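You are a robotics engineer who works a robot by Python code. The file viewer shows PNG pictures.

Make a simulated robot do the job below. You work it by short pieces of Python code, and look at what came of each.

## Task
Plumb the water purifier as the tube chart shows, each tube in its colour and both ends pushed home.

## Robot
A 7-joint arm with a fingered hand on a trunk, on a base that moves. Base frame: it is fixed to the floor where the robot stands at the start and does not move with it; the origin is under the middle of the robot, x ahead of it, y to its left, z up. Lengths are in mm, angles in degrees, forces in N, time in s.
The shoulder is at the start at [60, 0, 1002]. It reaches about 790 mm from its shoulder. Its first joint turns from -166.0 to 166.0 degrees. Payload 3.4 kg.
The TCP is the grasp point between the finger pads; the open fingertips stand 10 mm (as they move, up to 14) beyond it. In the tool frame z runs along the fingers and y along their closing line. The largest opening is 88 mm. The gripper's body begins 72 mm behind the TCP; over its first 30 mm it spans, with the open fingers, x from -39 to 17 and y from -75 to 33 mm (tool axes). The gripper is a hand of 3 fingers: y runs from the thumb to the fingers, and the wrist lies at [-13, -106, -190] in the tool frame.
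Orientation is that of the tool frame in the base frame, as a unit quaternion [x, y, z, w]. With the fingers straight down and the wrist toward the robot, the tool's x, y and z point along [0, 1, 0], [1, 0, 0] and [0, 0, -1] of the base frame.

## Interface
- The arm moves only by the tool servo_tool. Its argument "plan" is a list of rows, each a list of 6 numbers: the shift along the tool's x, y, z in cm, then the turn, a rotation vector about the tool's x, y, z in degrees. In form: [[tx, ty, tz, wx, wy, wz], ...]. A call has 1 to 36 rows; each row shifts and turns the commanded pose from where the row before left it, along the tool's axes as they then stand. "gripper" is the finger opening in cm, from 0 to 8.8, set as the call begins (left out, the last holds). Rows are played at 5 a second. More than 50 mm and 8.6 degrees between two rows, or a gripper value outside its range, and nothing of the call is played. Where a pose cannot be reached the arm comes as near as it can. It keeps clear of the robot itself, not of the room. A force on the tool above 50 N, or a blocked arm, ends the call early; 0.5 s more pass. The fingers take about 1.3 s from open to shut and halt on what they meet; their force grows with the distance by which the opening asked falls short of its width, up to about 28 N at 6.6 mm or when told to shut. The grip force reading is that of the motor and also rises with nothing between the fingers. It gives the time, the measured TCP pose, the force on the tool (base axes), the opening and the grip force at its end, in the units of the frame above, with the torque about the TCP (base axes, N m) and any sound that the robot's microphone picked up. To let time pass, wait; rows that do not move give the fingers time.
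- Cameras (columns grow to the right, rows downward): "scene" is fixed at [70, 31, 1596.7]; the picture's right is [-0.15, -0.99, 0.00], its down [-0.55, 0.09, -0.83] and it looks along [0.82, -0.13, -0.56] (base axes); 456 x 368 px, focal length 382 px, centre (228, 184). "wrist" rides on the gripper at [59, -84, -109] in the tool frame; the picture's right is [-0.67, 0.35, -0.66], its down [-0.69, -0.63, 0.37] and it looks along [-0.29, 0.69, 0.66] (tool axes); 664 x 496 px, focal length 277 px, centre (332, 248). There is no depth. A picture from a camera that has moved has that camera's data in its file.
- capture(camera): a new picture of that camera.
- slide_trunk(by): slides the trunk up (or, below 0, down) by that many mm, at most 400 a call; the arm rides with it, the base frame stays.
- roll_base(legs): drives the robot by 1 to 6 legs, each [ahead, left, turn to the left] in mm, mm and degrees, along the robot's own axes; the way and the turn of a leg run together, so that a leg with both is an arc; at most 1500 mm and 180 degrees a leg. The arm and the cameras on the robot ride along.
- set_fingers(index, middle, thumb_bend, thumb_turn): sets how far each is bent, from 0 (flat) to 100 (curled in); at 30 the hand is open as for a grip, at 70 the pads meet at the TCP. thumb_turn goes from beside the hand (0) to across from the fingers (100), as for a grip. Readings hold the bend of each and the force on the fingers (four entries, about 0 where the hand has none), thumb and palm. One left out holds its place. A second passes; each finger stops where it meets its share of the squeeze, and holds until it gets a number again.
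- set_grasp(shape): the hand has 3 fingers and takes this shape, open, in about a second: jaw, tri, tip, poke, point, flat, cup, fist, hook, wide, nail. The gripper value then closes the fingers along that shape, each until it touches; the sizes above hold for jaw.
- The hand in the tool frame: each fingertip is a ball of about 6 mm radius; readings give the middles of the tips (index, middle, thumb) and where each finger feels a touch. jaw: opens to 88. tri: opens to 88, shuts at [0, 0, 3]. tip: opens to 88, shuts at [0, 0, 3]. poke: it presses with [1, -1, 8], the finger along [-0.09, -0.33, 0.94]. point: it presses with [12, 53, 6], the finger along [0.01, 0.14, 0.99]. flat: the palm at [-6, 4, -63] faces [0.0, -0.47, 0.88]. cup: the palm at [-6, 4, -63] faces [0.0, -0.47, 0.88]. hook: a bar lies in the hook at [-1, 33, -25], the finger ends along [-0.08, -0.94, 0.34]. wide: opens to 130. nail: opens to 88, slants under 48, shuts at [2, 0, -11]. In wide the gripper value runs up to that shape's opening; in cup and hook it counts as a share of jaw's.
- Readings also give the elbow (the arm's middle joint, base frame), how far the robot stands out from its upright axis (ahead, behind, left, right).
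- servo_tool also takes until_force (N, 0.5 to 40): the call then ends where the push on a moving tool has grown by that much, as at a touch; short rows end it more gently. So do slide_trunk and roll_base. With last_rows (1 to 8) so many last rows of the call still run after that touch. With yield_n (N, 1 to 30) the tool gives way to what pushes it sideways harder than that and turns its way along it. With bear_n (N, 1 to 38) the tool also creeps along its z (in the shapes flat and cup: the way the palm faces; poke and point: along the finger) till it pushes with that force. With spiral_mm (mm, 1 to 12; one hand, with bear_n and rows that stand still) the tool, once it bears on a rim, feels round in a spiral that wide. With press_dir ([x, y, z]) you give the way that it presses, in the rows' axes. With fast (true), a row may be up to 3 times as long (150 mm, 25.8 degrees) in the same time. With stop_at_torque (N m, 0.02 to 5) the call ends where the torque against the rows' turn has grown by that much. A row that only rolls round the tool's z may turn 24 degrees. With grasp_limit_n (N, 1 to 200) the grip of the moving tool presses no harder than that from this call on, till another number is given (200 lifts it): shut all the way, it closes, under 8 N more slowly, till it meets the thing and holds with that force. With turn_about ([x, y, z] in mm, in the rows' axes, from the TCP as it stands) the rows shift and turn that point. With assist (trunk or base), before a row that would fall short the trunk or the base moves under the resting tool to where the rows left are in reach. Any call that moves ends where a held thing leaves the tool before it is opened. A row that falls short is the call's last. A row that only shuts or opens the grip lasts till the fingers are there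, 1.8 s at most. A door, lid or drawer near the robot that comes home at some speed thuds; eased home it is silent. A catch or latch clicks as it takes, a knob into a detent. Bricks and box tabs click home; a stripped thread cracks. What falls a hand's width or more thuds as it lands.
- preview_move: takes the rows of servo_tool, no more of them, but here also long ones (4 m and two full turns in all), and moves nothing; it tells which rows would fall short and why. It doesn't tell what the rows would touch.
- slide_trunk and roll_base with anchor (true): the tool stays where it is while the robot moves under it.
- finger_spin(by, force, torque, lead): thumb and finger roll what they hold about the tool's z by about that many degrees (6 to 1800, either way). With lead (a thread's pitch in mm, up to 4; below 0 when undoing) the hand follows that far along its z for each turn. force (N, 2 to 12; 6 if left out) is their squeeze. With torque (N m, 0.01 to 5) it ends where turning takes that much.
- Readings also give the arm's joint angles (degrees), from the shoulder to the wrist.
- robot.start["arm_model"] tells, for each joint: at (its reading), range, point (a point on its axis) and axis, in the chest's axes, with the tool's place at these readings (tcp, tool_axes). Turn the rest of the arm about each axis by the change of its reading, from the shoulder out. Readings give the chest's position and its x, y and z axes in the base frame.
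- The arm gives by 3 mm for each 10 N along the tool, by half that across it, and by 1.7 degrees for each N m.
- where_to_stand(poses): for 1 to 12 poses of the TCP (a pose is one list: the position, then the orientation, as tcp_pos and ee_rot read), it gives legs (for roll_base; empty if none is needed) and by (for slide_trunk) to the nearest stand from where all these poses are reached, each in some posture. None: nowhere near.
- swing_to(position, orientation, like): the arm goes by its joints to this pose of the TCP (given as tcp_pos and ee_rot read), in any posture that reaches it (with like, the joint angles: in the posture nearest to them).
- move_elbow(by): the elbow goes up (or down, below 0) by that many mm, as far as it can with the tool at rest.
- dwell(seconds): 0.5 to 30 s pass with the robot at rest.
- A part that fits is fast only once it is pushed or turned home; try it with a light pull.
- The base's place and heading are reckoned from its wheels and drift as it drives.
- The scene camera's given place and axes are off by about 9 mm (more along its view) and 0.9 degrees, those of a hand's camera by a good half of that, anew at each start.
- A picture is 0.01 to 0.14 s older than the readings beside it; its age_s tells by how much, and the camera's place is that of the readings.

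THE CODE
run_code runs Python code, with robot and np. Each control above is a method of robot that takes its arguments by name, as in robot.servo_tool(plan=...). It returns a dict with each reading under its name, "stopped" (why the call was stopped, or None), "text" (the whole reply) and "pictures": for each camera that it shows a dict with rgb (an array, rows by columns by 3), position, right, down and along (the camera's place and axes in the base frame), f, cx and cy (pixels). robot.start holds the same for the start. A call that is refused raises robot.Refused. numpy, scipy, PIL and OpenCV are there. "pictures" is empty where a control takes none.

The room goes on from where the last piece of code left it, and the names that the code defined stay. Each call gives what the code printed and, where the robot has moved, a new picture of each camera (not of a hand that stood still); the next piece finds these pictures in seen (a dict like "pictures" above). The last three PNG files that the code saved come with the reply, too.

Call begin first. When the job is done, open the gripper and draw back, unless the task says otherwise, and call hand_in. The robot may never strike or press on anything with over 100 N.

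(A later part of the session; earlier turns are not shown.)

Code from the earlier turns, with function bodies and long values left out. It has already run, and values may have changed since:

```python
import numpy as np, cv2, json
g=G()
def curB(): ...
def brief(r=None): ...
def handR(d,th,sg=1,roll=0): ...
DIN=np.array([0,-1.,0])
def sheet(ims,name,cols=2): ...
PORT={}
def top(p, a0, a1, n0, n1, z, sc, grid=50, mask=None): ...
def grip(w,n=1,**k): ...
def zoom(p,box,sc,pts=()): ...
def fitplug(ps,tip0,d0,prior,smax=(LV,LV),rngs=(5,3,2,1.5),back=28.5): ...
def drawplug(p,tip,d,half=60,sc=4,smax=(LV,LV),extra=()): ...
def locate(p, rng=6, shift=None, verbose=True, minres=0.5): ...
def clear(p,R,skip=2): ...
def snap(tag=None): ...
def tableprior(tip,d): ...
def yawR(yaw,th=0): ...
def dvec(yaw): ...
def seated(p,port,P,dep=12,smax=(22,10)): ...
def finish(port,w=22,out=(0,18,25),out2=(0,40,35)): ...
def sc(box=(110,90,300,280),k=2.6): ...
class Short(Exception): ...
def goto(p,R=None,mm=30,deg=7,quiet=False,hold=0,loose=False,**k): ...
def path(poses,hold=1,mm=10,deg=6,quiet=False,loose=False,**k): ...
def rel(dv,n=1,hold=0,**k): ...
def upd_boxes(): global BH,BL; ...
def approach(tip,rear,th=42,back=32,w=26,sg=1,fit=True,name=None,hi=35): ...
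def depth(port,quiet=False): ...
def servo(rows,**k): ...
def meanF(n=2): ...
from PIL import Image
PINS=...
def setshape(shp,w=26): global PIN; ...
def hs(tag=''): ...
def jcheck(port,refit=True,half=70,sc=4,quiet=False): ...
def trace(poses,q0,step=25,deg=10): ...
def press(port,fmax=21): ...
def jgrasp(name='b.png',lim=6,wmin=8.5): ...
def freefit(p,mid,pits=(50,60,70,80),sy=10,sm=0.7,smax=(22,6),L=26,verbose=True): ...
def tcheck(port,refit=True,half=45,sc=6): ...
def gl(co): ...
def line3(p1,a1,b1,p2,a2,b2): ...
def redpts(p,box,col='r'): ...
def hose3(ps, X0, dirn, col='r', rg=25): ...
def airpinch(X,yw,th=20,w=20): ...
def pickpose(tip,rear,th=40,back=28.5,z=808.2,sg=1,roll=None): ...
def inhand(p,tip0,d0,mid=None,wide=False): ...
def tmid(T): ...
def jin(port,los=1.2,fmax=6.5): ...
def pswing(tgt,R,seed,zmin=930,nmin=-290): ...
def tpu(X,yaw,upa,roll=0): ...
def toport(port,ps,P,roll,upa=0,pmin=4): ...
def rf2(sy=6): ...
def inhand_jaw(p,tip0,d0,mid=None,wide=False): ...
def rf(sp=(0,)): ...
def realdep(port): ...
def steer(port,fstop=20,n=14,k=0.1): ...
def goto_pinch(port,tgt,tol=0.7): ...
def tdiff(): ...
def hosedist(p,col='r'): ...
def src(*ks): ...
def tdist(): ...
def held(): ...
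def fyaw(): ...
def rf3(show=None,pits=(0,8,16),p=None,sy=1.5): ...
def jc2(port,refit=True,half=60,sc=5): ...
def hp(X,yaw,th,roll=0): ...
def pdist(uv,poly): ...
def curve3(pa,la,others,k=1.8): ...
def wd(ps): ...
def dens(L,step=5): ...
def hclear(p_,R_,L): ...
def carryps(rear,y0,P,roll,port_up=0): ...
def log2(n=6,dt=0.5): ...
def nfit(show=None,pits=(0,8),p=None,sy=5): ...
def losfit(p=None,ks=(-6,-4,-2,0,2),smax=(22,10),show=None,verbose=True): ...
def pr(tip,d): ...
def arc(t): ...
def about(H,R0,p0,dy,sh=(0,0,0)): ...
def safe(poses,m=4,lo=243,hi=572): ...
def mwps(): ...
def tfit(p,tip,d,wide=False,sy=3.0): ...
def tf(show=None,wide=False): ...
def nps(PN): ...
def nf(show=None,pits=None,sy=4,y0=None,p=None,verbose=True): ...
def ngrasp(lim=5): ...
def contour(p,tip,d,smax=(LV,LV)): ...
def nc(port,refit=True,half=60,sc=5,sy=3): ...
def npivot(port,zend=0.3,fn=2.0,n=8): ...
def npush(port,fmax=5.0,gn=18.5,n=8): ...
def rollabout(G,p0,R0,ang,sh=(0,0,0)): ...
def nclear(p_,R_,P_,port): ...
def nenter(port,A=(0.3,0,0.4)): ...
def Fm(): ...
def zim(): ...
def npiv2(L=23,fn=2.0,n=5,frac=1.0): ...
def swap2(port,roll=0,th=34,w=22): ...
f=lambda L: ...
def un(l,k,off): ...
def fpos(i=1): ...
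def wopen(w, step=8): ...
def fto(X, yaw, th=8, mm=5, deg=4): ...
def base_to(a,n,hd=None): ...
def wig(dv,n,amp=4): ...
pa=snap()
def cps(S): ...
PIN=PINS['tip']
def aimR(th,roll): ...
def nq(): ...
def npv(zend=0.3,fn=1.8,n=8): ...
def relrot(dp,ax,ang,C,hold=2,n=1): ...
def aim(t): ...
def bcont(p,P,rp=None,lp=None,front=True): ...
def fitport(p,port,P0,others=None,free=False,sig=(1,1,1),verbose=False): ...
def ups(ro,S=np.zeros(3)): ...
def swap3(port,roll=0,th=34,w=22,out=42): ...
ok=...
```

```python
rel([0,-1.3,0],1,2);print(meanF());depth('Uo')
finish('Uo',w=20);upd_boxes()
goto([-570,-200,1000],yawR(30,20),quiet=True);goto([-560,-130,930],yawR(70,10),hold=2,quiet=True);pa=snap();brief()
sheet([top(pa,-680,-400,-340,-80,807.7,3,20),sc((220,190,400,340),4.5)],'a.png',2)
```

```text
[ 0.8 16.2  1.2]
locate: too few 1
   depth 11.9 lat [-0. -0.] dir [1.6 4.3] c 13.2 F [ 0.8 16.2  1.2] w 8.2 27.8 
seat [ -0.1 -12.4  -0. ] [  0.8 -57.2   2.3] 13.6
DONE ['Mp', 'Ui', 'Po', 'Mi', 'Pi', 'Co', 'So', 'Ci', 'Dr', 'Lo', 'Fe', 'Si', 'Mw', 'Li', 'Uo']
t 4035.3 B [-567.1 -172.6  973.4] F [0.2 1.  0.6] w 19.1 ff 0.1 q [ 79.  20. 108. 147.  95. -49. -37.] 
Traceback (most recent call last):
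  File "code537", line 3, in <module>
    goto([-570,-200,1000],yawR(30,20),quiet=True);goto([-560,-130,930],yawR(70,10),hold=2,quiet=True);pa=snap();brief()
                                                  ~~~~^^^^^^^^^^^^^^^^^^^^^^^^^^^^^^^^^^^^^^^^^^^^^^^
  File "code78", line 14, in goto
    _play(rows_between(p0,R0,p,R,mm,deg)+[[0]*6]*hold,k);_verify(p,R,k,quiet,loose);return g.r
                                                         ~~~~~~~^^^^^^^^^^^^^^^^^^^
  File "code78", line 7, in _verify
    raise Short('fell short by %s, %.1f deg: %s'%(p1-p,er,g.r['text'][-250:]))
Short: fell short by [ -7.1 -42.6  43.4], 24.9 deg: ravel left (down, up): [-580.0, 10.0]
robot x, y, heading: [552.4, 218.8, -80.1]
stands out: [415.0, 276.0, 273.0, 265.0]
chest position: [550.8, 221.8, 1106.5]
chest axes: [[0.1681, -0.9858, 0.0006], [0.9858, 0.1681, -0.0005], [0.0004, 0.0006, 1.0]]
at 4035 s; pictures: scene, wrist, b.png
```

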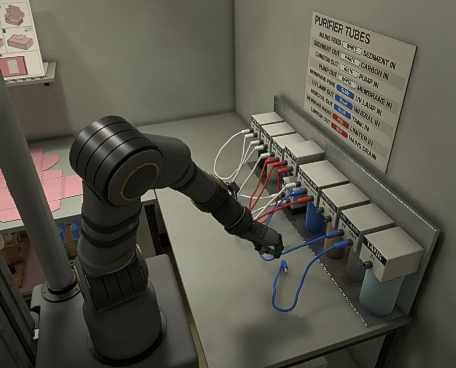

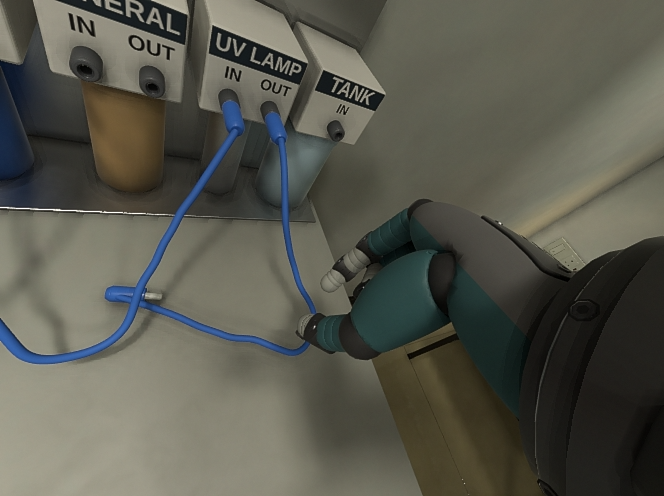

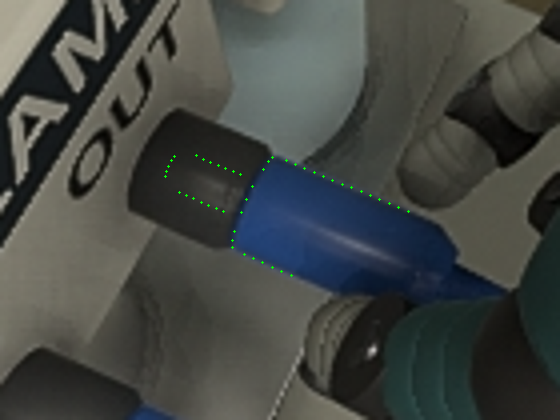

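```python
g.r=robot.roll_base(legs=[base_to(-520,400)],anchor=True);print(g.r['stopped']);brief()
servo([[0]*6]);brief()
path(safe([([-570,-150,940],yawR(65,10))]),mm=20,hold=2);pa=snap()
path(safe([([-560,-110,880],yawR(75,10))]),mm=20,hold=2);pb=snap()
sheet([top(pa,-680,-400,-340,-80,807.7,3,20),top(pb,-680,-400,-340,-80,807.7,3,20)],'a.png',2)
```

```text
None
t 4040.5 B [-564.3 -176.5  973.9] F [ 0.  -1.6  0.2] w 19.1 ff 0.1 q [ 50.  40.  60. 107.  88. -42. -69.] 
t 4040.7 B [-564.3 -176.4  974. ] F [ 0.3 -0.2 -0.3] w 19.1 ff 0.0 q [ 50.  40.  60. 107.  88. -42. -69.] 
t 4042.0 B [-570.7 -148.5  940. ] F [-0.2 -0.3  0.5] w 19.1 ff 0.1 q [ 57.  42.  59. 112.  86. -30. -88.] 
t 4043.4 B [-561.3 -109.9  879.6] F [ 0.2 -0.8  0.6] w 19.1 ff 0.0 q [ 60.  47.  56. 121.  62. -25. -77.]
at 4043 s; pictures: scene, wrist, a.png
```

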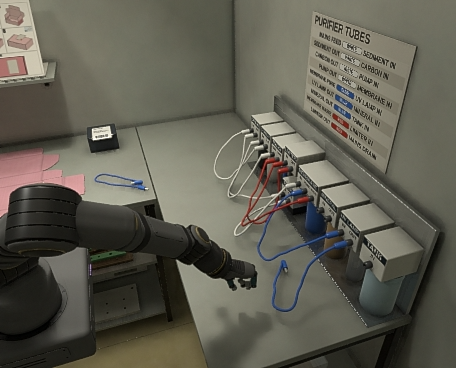

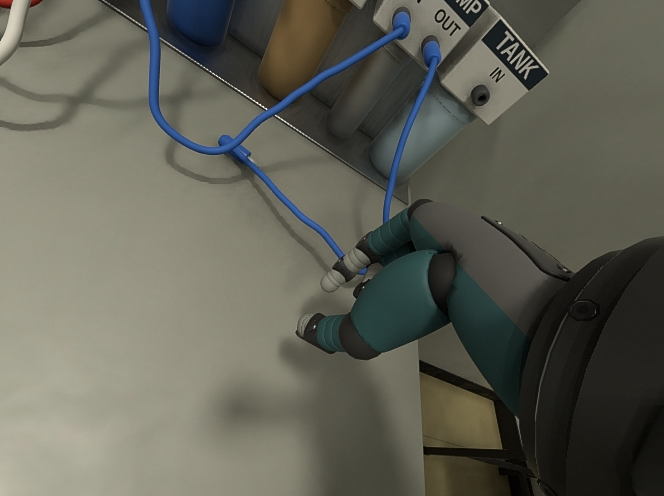

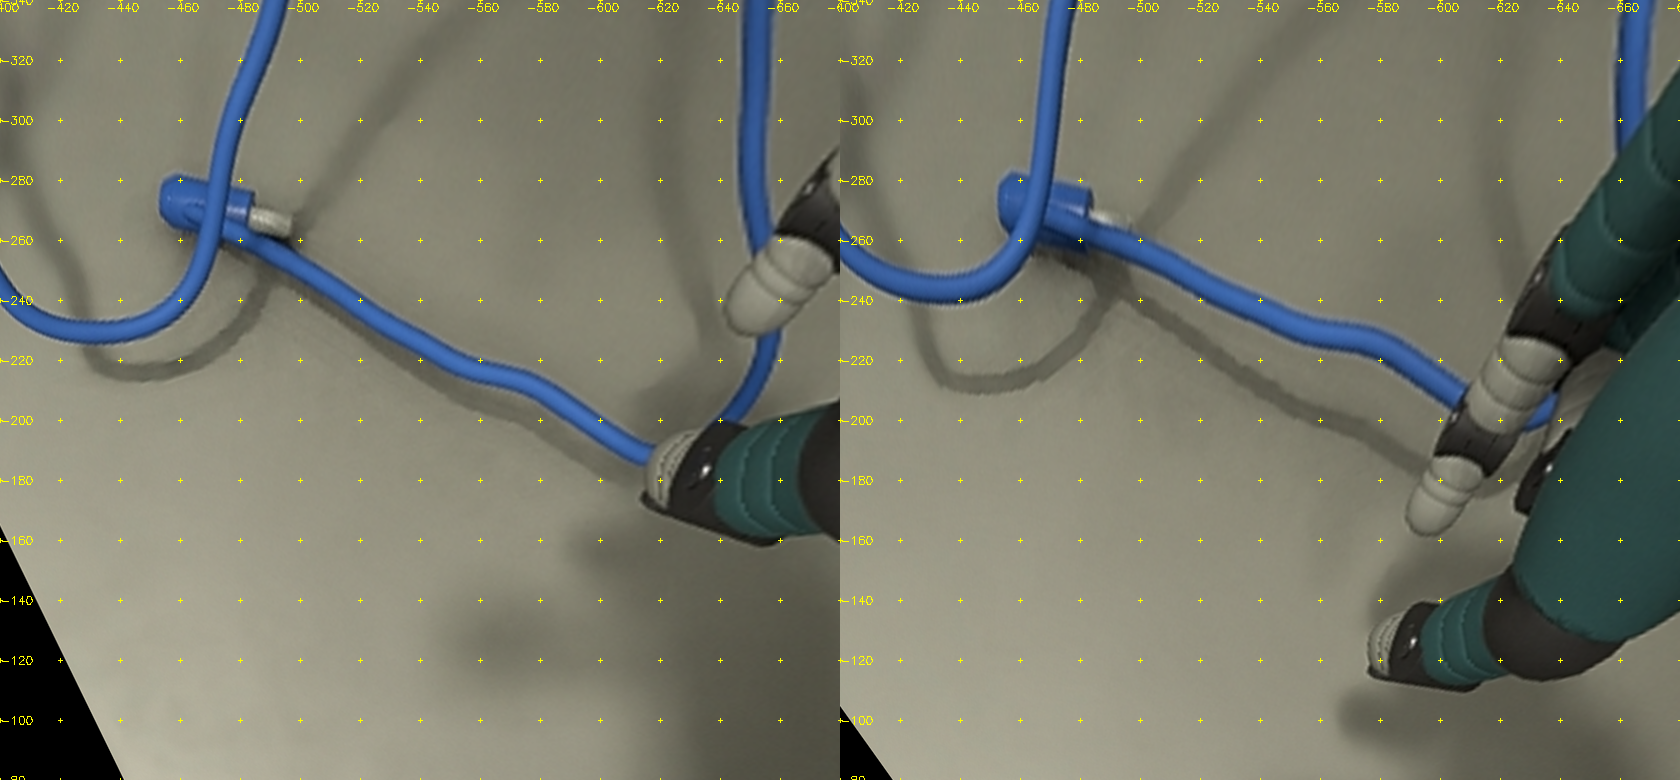

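```python
setshape('tri',24)
X,s_=hose3([pa,pb],np.array([-527,-226,820.]),dvec(58),'b',14);print(X,s_)
R=yawR(62,8);t=X-R@PIN
path(safe([([-550,-160,895],R),(t-R[:,2]*50+[0,8,0],R),(t-R[:,2]*22,R)]),mm=15,hold=2,quiet=True);pc=snap()
X,s_=hose3([pa,pb,pc],X,dvec(58),'b',8);print(X,s_);t=X-R@PIN+[0,0,-1.5]
goto(t,R,mm=6,hold=2);im0=zoom(snap(),(150,180,400,370),3)
grip(0,3,grasp_limit_n=4);hs();print(tdist());im1=zoom(snap(),(150,180,400,370),3)
sheet([im0,im1],'a.png',2)
```

```text
[-524.6 -222.2  826. ] 5.4
[-525.7 -223.9  824.5] 8.8
t 4050.2 B [-527.7 -223.3  826.2] F [-0.1 -0.1 -0.5] w 22.6 ff 0.1 q [ 33.  67.  48.  88.  71. -39. -78.] 
 t 4051.9 w 0.0 ff 3.8 [0.0, 0.0, 0.0, 0.1, 0.0] touch None tips [8.6, 3.8, 3.7] [0.1, -9.3, 3.4] 
12.8
at 4052 s; pictures: scene, wrist, a.png
```

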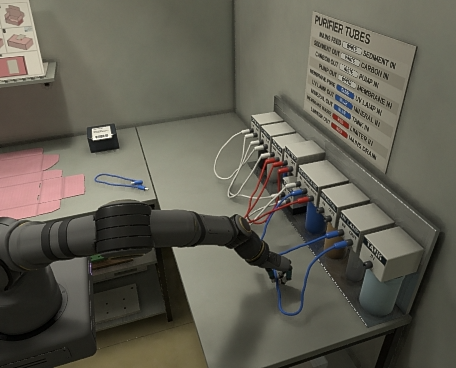

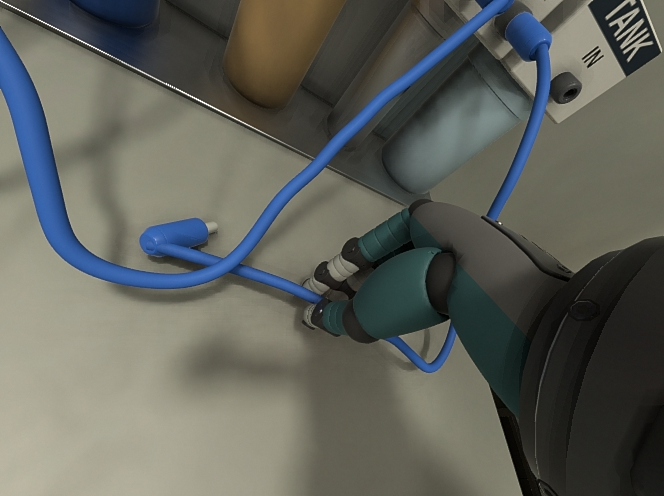

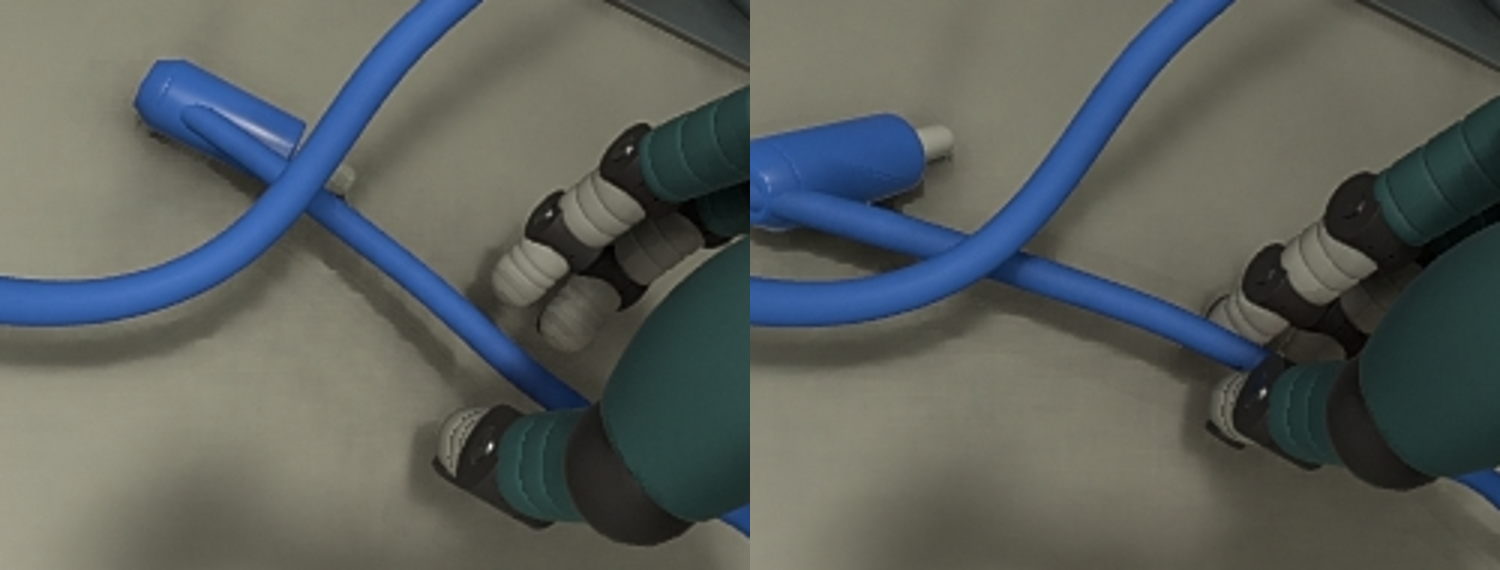

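```python
ims=[]
for P_,y_ in (([-518,-155,826],93),([-564,-154,834],100),([-568,-173,834],93),([-547,-182,832],85)):
    path(safe([(P_,yawR(y_,8))]),mm=8,deg=4,hold=1,quiet=True);print(tdist());ims.append(top(snap(),-580,-400,-240,-80,807.7,3,20))
sheet(ims,'a.png',2)
```

```text
12.8
12.8
12.8
12.8
at 4059 s; pictures: scene, wrist, a.png
```

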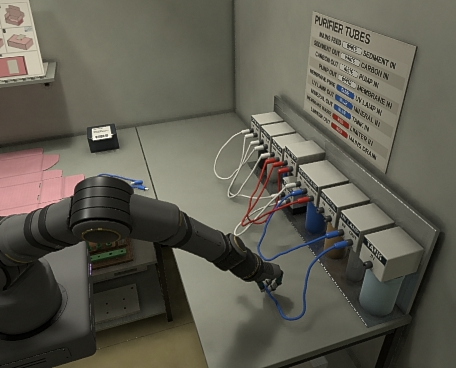

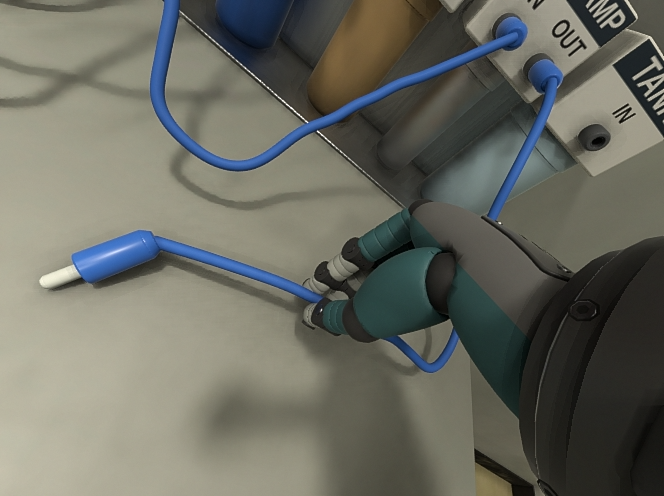

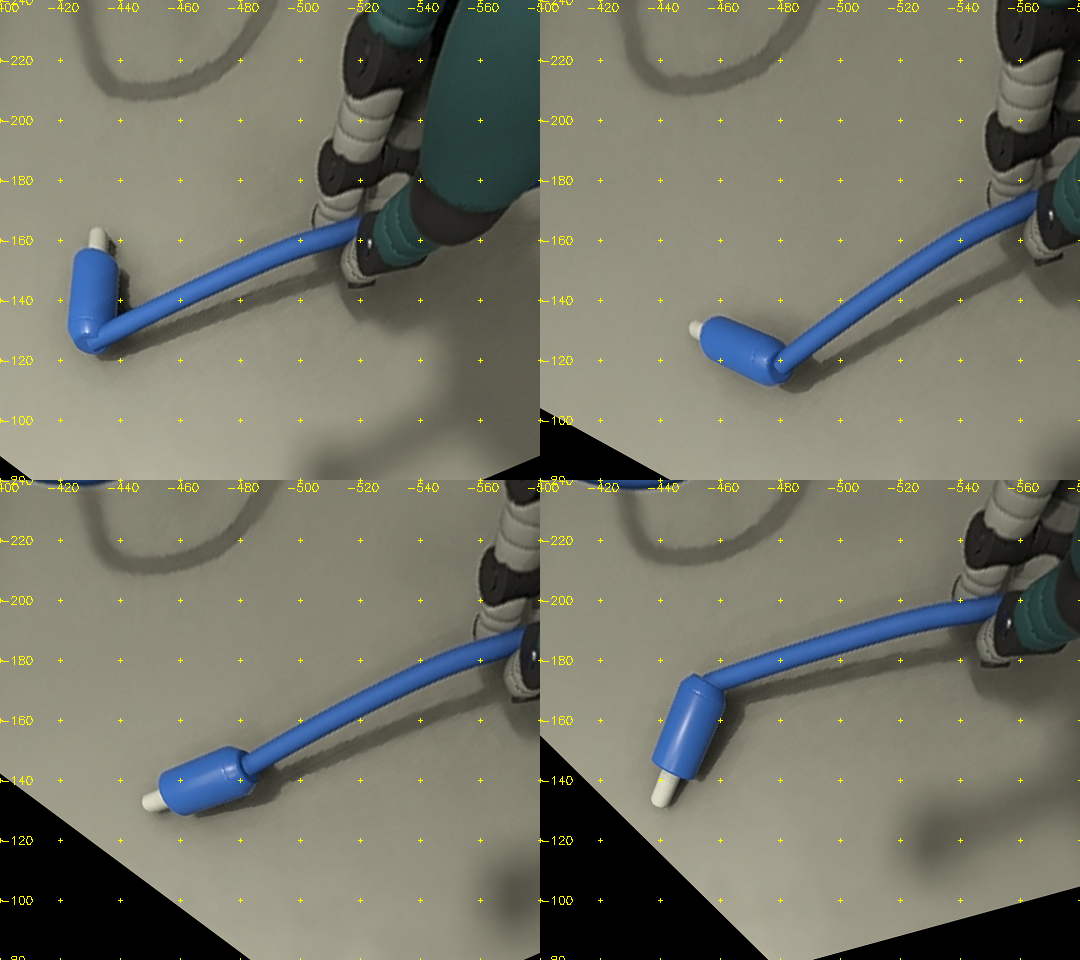

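```python
ims=[]
path(safe([([-538,-183,825],yawR(78,8))]),mm=5,deg=3,hold=1,quiet=True);ims.append(top(snap(),-580,-400,-260,-100,807.7,3,20))
wopen(12);ims.append(top(snap(),-580,-400,-260,-100,807.7,3,20))
rel([0,-4,0],3,1,gripper=2.4);ims.append(top(snap(),-580,-400,-260,-100,807.7,3,20))
rel([0,-4,0],3,1,gripper=3.6);ims.append(top(snap(),-580,-400,-260,-100,807.7,3,20))
sheet(ims,'a.png',2)
```

```text
at 4066 s; pictures: scene, wrist, a.png
```

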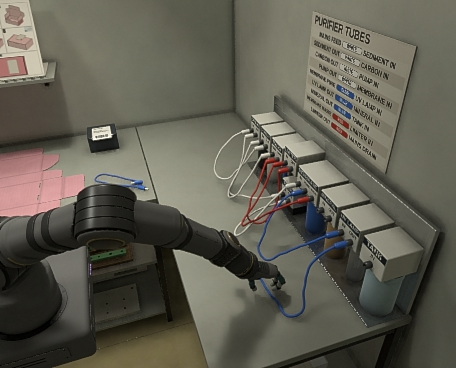

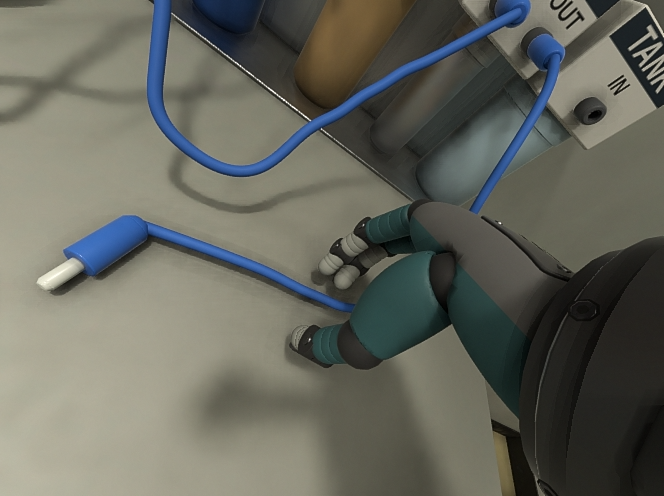

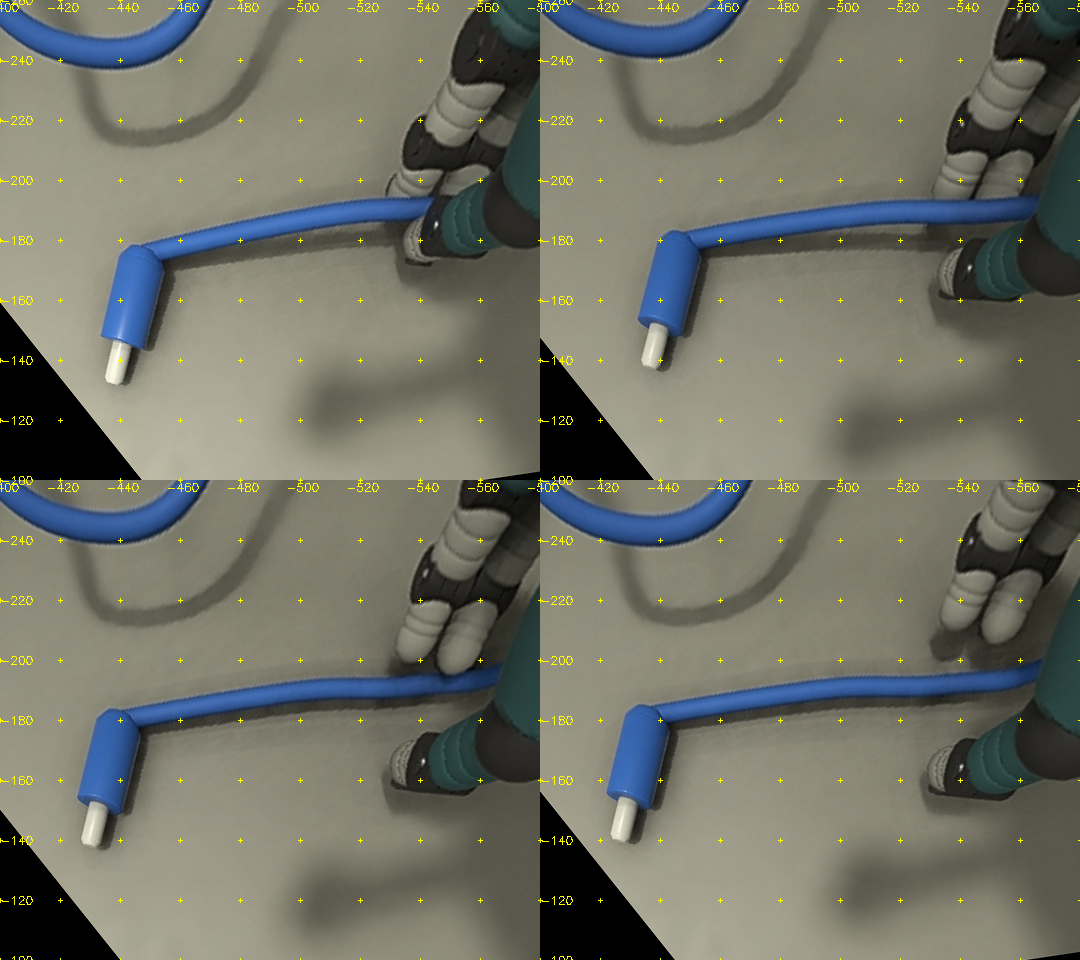

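```python
rel([3,12,45],4,0)
tp=np.array([-426,-140,807.7]);d=dvec(168);pp,Rp=pickpose(tp,tp-d,11,25.5)
ps=[([-490,-140,890],yawR(110,8)),(pp+[0,20,70],Rp),(pp+[0,5,35],Rp)]
Q,e2,m,dq=trace([curB()]+ps,g.r['joint angles']);print(Q[-1].round(),round(e2,1),m.round(),round(dq),wd(ps))
path(safe(ps),mm=20,deg=7,hold=1,gripper=2.4);pb=snap()
tp,d,c=fitplug([pb],tp,d,tableprior,smax=(22,8),rngs=(9,4,2,1.5));print(tp,d,c)
Image.fromarray(drawplug(pb,tp,d,half=70,sc=4,smax=(22,8))).save('a.png')
```

```text
[ 12.  68.  16.  58.  28.  63. -95.] 0.0 [135.  50. 120.  40. 102.  52.  77.] 14 [398, 514, 533]
t 4071.5 B [-431.  -159.6  846.7] F [0.1 0.1 0.5] w 22.4 ff 0.1 q [  9.  67.  11.  59.  34.  64. -96.] 
[-427.5 -137.9  807.6] [ 0.3  1.  -0. ] 8.236837741903607
at 4072 s; pictures: scene, wrist, a.png
```

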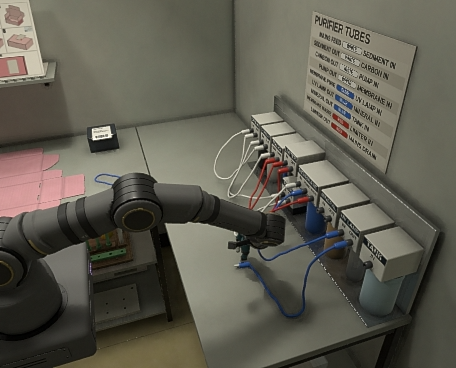

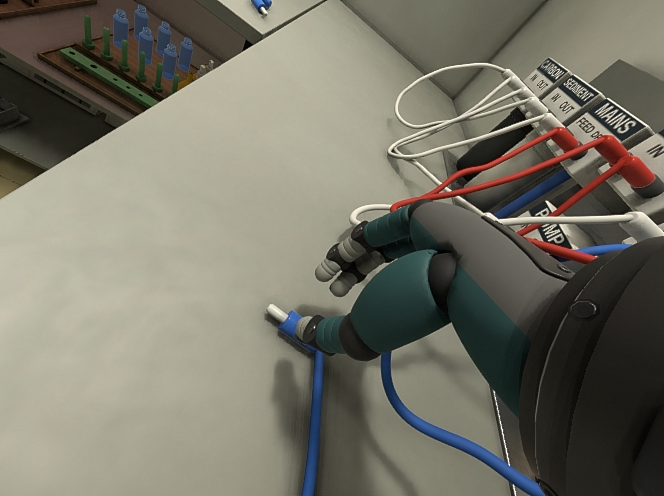

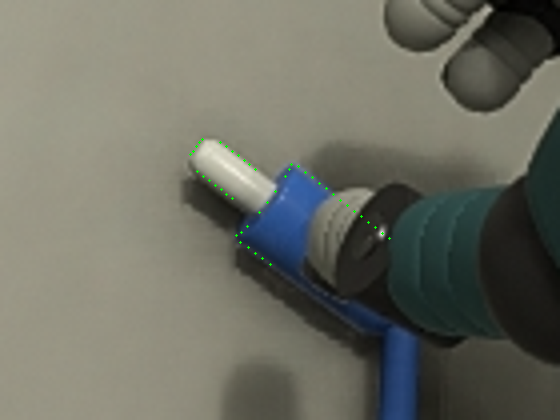

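```python
g.r=robot.roll_base(legs=[base_to(-455,268)],anchor=True);print(g.r['stopped']);brief();pb=snap()
tp,d,c=fitplug([pb],tp,d,tableprior,smax=(22,8),rngs=(9,4,2,1.5));print(tp,d,c)
im=approach(tp,tp-d*44,th=11,back=25.5,name='c.png',hi=25,w=24)
print(g.pl[0],np.degrees(np.arctan2(g.pl[1][0],-g.pl[1][1])))
```

```text
None
t 4075.2 B [-427.8 -162.3  847.4] F [ 0.2  0.7 -0.1] w 22.4 ff 0.1 q [  24.   45.   12.  103.   39.   52. -118.] 
[-425.4 -137.9  807.6] [ 0.3  1.  -0. ] 7.35013991280702
clear (35.4, 5, 'table') (60.4, 5, 'table')
t 4076.6 B [-431.2 -162.2  823.1] F [0.  0.6 1.2] w 22.4 ff 0.0 q [  25.   49.   13.  103.   41.   48. -120.] 
fit [-427.  -138.3  807.6] [14.7 55.4 -0.2] 10.1
Traceback (most recent call last):
  File "code543", line 3, in <module>
    im=approach(tp,tp-d*44,th=11,back=25.5,name='c.png',hi=25,w=24)
  File "code105", line 12, in approach
    Image.fromarray(im).save('a.png');raise Short('fit differs')
                                      ^^^^^^^^^^^^^^^^^^^^^^^^^^
Short: fit differs
at 4077 s; pictures: scene, wrist, a.png
```

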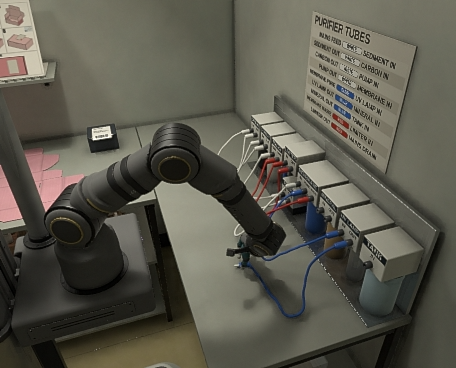

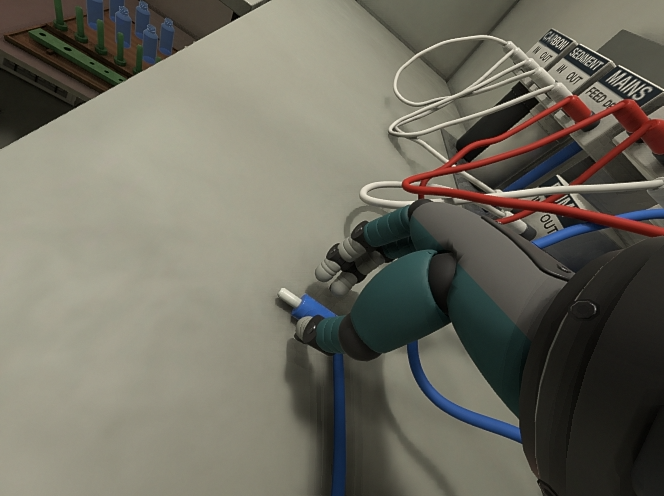

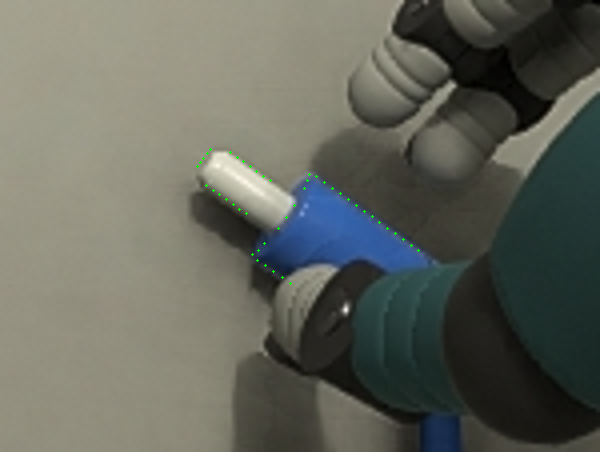

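```python
jgrasp(lim=8,wmin=4);print(held(),tdist())
PN=PORT['Ni']+[-3,2.5,-0.7];roll=5
if held():
    c0=np.array([-437,-172,0.])
    ps=[tpu(c0+[0,8,870]+dvec(155)*35,155,0,0),tpu(c0+[0,5,925]+dvec(115)*35,115,0,0),tpu(c0+[-3,-15,955]+dvec(70)*35,70,0,0),tpu(c0+[-10,-55,965]+dvec(30)*35,30,0,roll),tpu(PN+[0,55,3],3,2,roll),tpu(PN+[0,30,1],0,3,roll)]
    Q,e2,m,dq=trace([curB()]+ps,g.r['joint angles']);print(Q[-1].round(),round(e2,1),m.round(),round(dq),wd(ps),clear(*tpu(PN+[0,-9,0],0,3,roll)))
    path(safe(ps),mm=18,deg=7,hold=1,quiet=True);hs();print(held(),tdist())
    p=snap();P1=fitport(p,'Ni',PN,others=['No','Mw'],sig=(3,3,2),verbose=True)[0];g.P=P1.copy();g.P0=P1.copy()
    Image.fromarray(jcheck('Ni',half=100,sc=3)).save('a.png')
```

```text
[ 2.2 -1.7  1.1] [811.4 809.  808.8]
down t 4079.7 w 22.5 ff 0.1 [0.1, 0.3, 0.0, 0.0, 1.0] touch [None, [-10.8, 17.1, 9.6], [-4.2, -20.0, 10.0]] tips [6.4, 18.5, 2.7] [0.4, -18.8, 3.0] stopped in row 8: the force on the tool changed by as much as was asked; the commanded pose now lies on the row's line, as far along as the tool got
shut t 4081.2 w 12.4 ff 8.1 [3.7, 5.3, 0.0, 0.1, 7.3] touch [[6.8, 7.0, 4.7], [-10.1, 6.6, 4.1], [-0.4, -8.5, 3.0]] tips [7.0, 10.4, 2.7] [1.0, -12.0, 1.9] 
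on table: tip [24.  -0.3  9.3] pitch 11.0 yaw 1.7 c 8.1
touch [ 6.7  6.3  4.2 -7.5  5.7  1.9 -0.2 -7.6  2.9] yaw 2.3 mid [-0.3 -0.8  3. ] axis there [-0.6 -1.   4.6]
inhand [23.7  0.2 10.1] 12.4 c 8.7 w 11.7 ff 8.4
True 23.1
[ 18.  43.  40.  89. 111. -69. -40.] 0.0 [112.  65.  91.  11.  52.  46.  63.] 37 [385, 308, 281, 355, 430, 456] (12.4, 2, 21)
 t 4089.3 w 11.6 ff 8.1 [3.4, 4.5, 0.1, 0.0, 7.6] touch [[7.6, 5.8, 3.5], [-7.1, 6.4, 2.1], [-0.9, -8.1, 3.1]] tips [7.0, 10.4, 2.7] [-0.8, -12.4, 2.2] 
True 22.6
fitport ['Ni', 'No', 'Mw'] [-455.1 -367.9  958.6] [ 0. -0.] 15.9 64 of 72
off [ 3.3 34.8  1.3] dir [0.8 0.1] | hand [22.9 -0.5 11.4] 15.4 c 11.6 | P [-455.1 -368.   958.6] 14.6 | F [ 0.1 -0.8  0.8] ff 8.1 w 11.6
at 4089 s; pictures: scene, wrist, b.png, a.png
```

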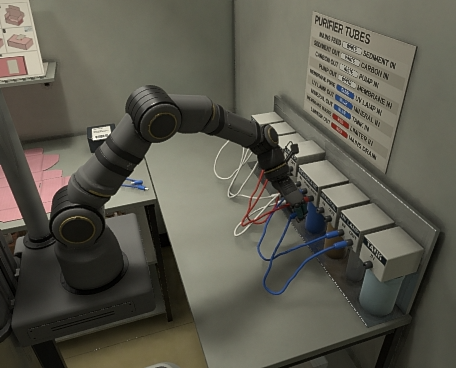

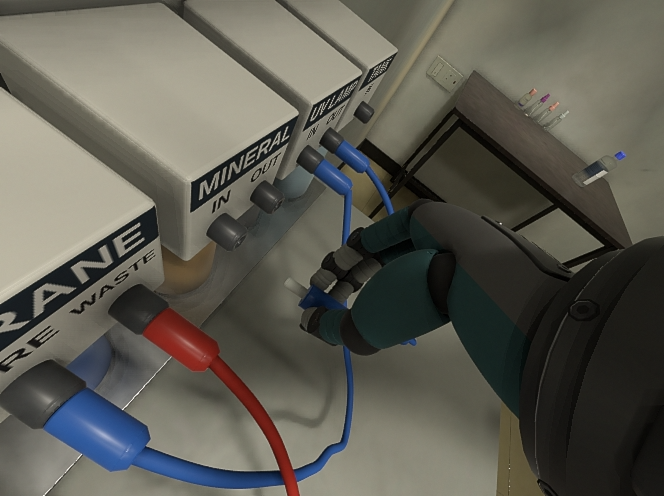

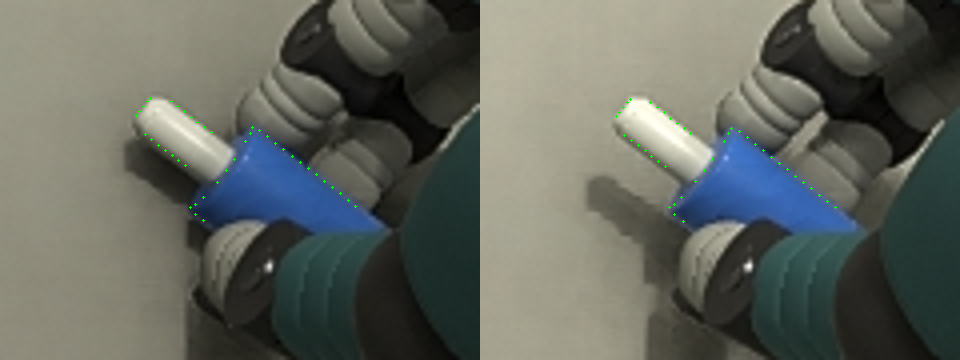

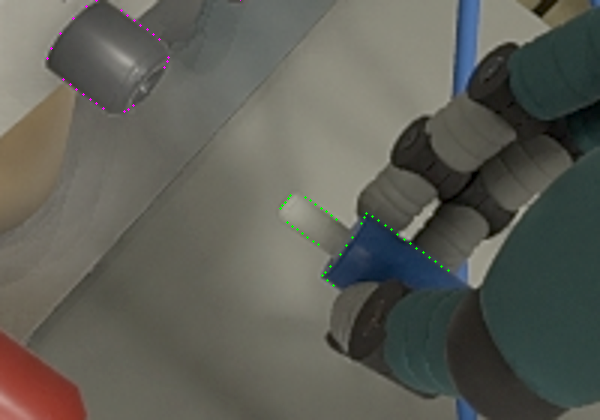

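```python
goto(*tpu(g.P+[0.5,11,1],0,3,roll),hold=1,mm=8,quiet=True);jcheck('Ni')
if held(): ok=jin('Ni',los=1.4,fmax=6.5);print(ok,g.dep,g.F)
```

```text
off [ 1.5 10.2  0.6] dir [-0.  2.] | hand [22.8 -0.5 11.8] 16.4 c 10.5 | P [-454.9 -368.5  958.1] 17.2 | F [-0.5  0.3  0.3] ff 8.1 w 11.6 
off [1.3 7.3 1.1] dir [-0.1  2.4] | hand [22.9 -0.5 11.6] 16.0 c 9.7 | P [-455.4 -369.3  957.9] 17.4 | F [-0.  -0.6  0.9] ff 8.0 w 11.6 
off [0.5 4.  0.8] dir [-0.2  2.4] | hand [22.8 -0.5 11.6] 16.0 c 11.2 | P [-455.5 -367.4  958. ] 16.7 | F [-0.2 -0.3 -0.1] ff 8.0 w 11.6 
off [0.6 2.9 1.3] dir [-0.4  2.2] | hand [22.8 -0.4 11.7] 16.2 c 10.2 | P [-455.5 -368.3  957.3] 18.3 | F [-0.   0.3  0.9] ff 8.2 w 11.6 
off [0.7 0.8 2.1] dir [-0.4  2.2] | hand [22.8 -0.5 11.6] 16.2 c 0 | P [-455.3 -367.9  958.2] 17.2 | F [ 0.3 -0.1 -0.3] ff 7.9 w 11.6 
off [ 0.5 -0.8  1.6] dir [-0.4  2.2] | hand [22.8 -0.5 11.6] 16.2 c 0 | P [-456.2 -367.4  958.1] 18.2 | F [ 0.2  1.2 -0.7] ff 7.8 w 11.6 
off [ 0.2 -2.4  1.2] dir [-0.4  2.2] | hand [22.8 -0.5 11.6] 16.2 c 0 | P [-454.9 -367.   959.1] 18.0 | F [-0.7  1.4 -0.1] ff 7.8 w 11.6 
off [ 0.2 -3.   1.6] dir [-0.4  2.2] | hand [22.8 -0.5 11.6] 16.2 c 0 | P [-454.9 -367.   959.2] 18.3 | F [-1.   2.2 -0.7] ff 8.3 w 11.6 
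off [-0.1 -3.9  0.9] dir [-0.4  2.2] | hand [22.8 -0.5 11.6] 16.2 c 0 | P [-455.  -367.6  957.7] 17.1 | F [-0.8  3.5 -0.3] ff 8.0 w 11.7 
off [ 0.3 -4.6  1.4] dir [-0.5  2.2] | hand [22.8 -0.5 11.6] 16.2 c 0 | P [-455.4 -367.1  959.5] 16.2 | F [-1.   4.5 -0.6] ff 7.8 w 11.8 
off [ 0.1 -7.4  1.7] dir [-0.5  2.2] | hand [22.8 -0.5 11.6] 16.2 c 0 | P [-456.2 -366.2  958.8] 4.3 | F [-0.9  3.4 -0.6] ff 7.7 w 11.8 
off [-0.1 -8.   2.3] dir [-0.3  2. ] | hand [22.8 -0.5 11.6] 16.2 c 0 | P [-455.  -367.5  958.7] 2.2 | F [-0.2  4.9 -0.5] ff 8.1 w 11.8 
off [ 0.1 -8.4  2. ] dir [-0.4  2. ] | hand [22.8 -0.5 11.6] 16.2 c 0 | P [-454.9 -367.5  958.8] 2.5 | F [-0.9  5.3 -0.6] ff 8.1 w 11.8 
off [-0.  -9.6  2.4] dir [-0.4  2. ] | hand [22.8 -0.5 11.6] 16.2 c 0 | P [-456.  -366.7  957.4] 3.6 | F [-1.1  6.7 -0.8] ff 8.2 w 11.8 
True 9.553837145339003 [-1.1  6.7 -0.8]
at 4100 s; pictures: scene, wrist, a.png
```

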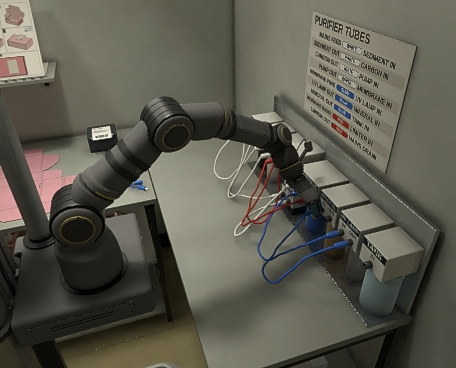

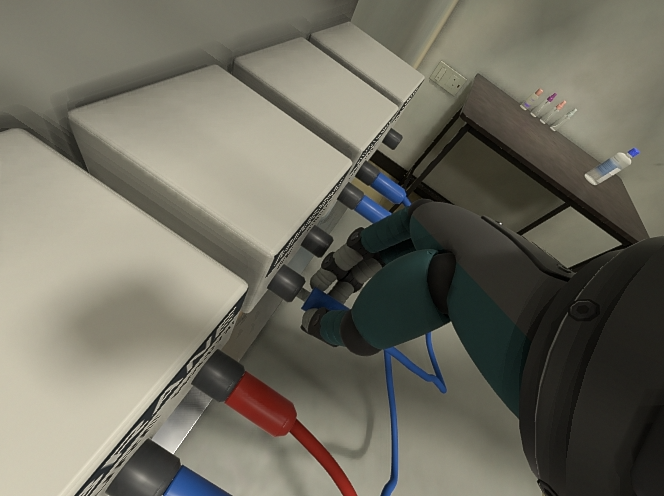

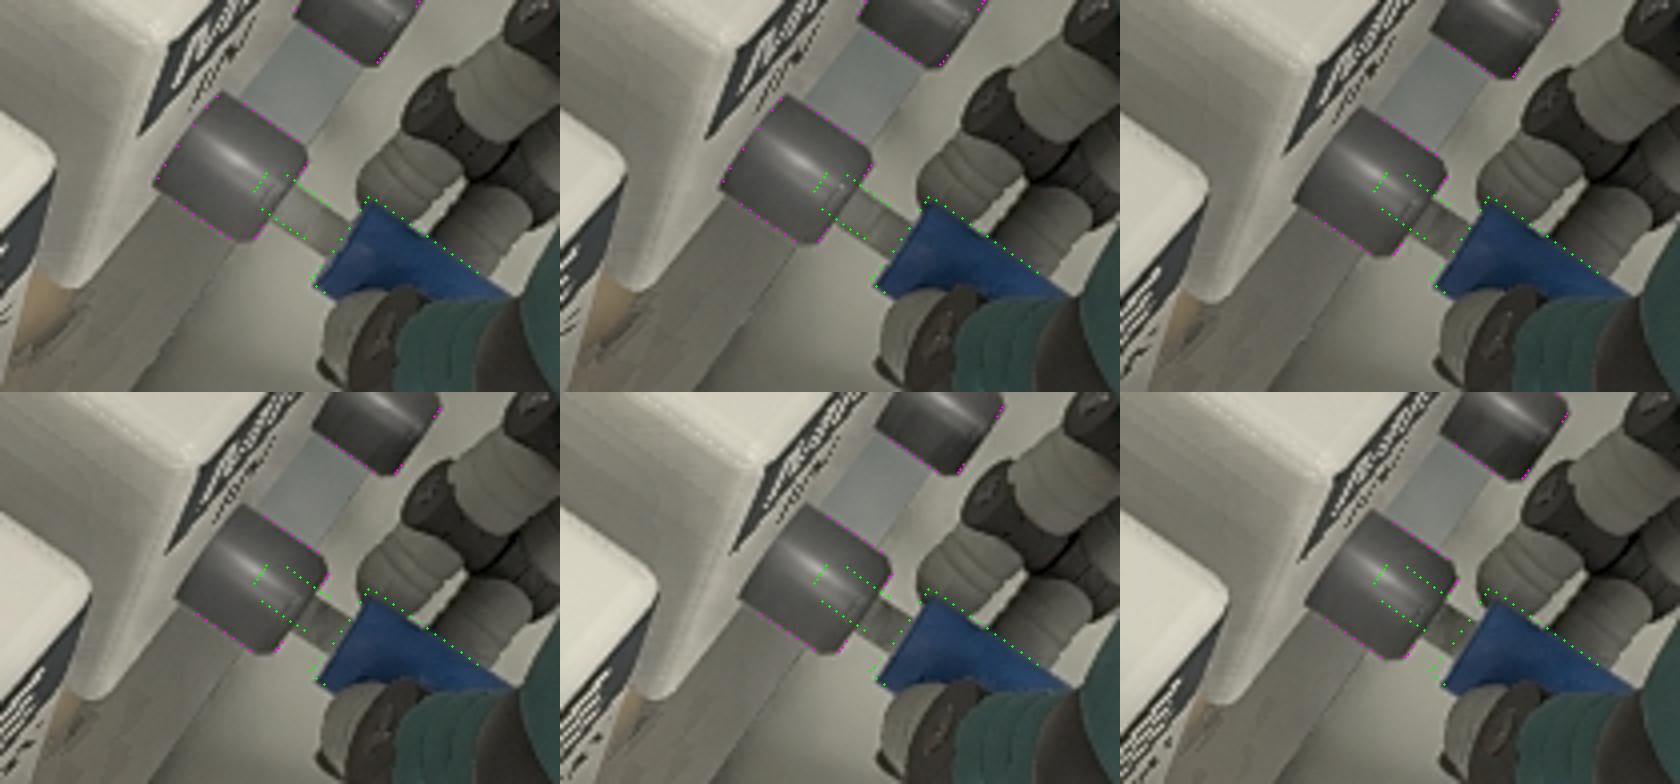

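```python
swap3('Ni',5,34,out=26);print(g.P,g.dep);brief()
```

```text
open 34.5 [0.0, 0.0, 0.0, 0.0, 0.1]
P [-454.3 -369.   961.1] True
seat [-0.  -6.9  0. ] [ -0.6 -57.3  -0.5] 4.7
[-454.3 -369.   961.1] 6.874797227990371
t 4111.1 B [-454.1 -343.6  963.6] F [-0.3 -0.4 -0.4] w 18.8 ff 0.0 q [ -2.  37.  13.  94. 110. -49. -18.]
at 4111 s; pictures: scene, wrist, b.png
```

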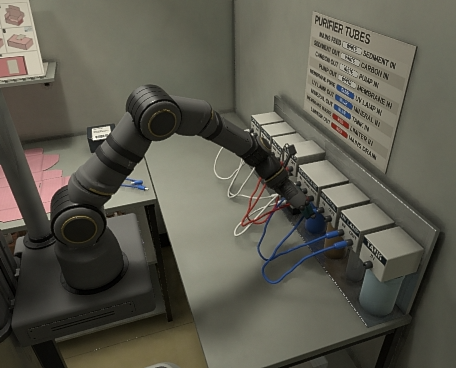

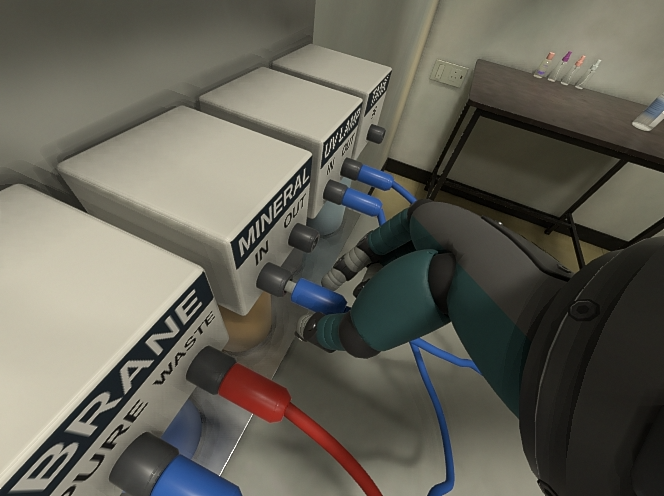

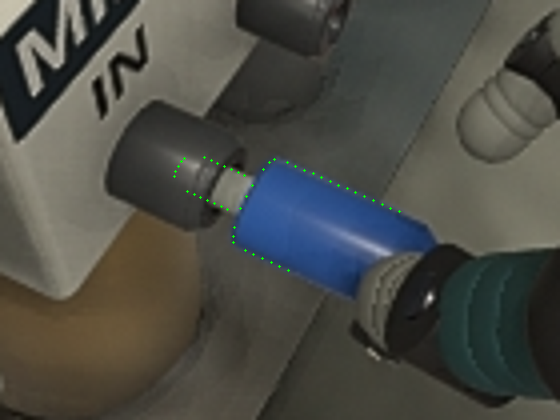

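```python
goto_pinch('Ni',[0.7,32.5-g.dep,-1.0]);grip(0,4,grasp_limit_n=20);hs();print(meanF())
if g.r['finger_force']>16 and held(): ok=press('Ni');print(ok)
```

```text
locate: too few 0
pinch at [ 0.3 25.3 -0.8]
 t 4115.1 w 8.0 ff 19.7 [20.2, 0.0, 0.0, 0.1, 19.7] touch [[0.6, 7.7, 3.1], None, [1.4, -5.6, 2.2]] tips [0.6, 10.6, 2.2] [-0.2, -9.4, 1.8] 
[ 0.1  0.9 -0.1]
[-0.1  0.7  0.1]
   depth 6.2 lat [ 0.3 -0.2] dir [-0.  -3.7] c 7.2 F [-0.1  0.7  0.1] w 7.9 19.4 
  dep 6.5 dir [ 0.5 -2.8] F [-0.3  2.7  0.1] pinch [ 1.6 26.2 -0.4] w 7.9 20.0 
  dep 6.7 dir [ 1.2 -2. ] F [0.  4.2 0.2] pinch [ 1.5 25.8 -0.5] w 7.9 19.7 
  dep 6.6 dir [ 0.6 -3.3] F [ 0.2  6.9 -0.1] pinch [ 0.4 25.  -1.5] w 7.9 20.0 
  dep 6.8 dir [ 1.6 -2. ] F [ 0.4 10.2  0.1] pinch [ 1.3 24.7 -0.5] w 7.9 19.8 
   depth 6.5 lat [ 0.3 -0.2] dir [ 0.6 -4.3] c 8.9 F [ 0.6 10.3  0. ] w 7.2 27.9 
locate: too few 0
  dep 11.0 dir [-3.4  1.6] F [ 0.5 12.4  0. ] pinch [-0.7 25.4  0.5] w 7.2 28.2 
locate: too few 0
  dep 11.7 dir [ 4.6 -0.8] F [ 0.8 14.8 -0. ] pinch [-0.8 23.9  0.1] w 7.2 28.1 
locate: too few 0
  dep 10.0 dir [ 2.6 -1.1] F [ 0.7 16.3  0. ] pinch [ 0.7 24.2 -1.6] w 7.2 28.0 
   ** 4123.9 heard: snap
  dep 12.6 dir [ 2.2 -0.2] F [ 1.3 13.4 -0.2] pinch [ 1.1 18.4 -2.4] w 7.2 28.0 ['heard: snap']
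  dep 12.7 dir [2.7 0.6] F [ 0.2 16.1  0.3] pinch [ 1.3 18.2 -1.8] w 7.2 28.8 
True
at 4125 s; pictures: scene, wrist, a.png
```

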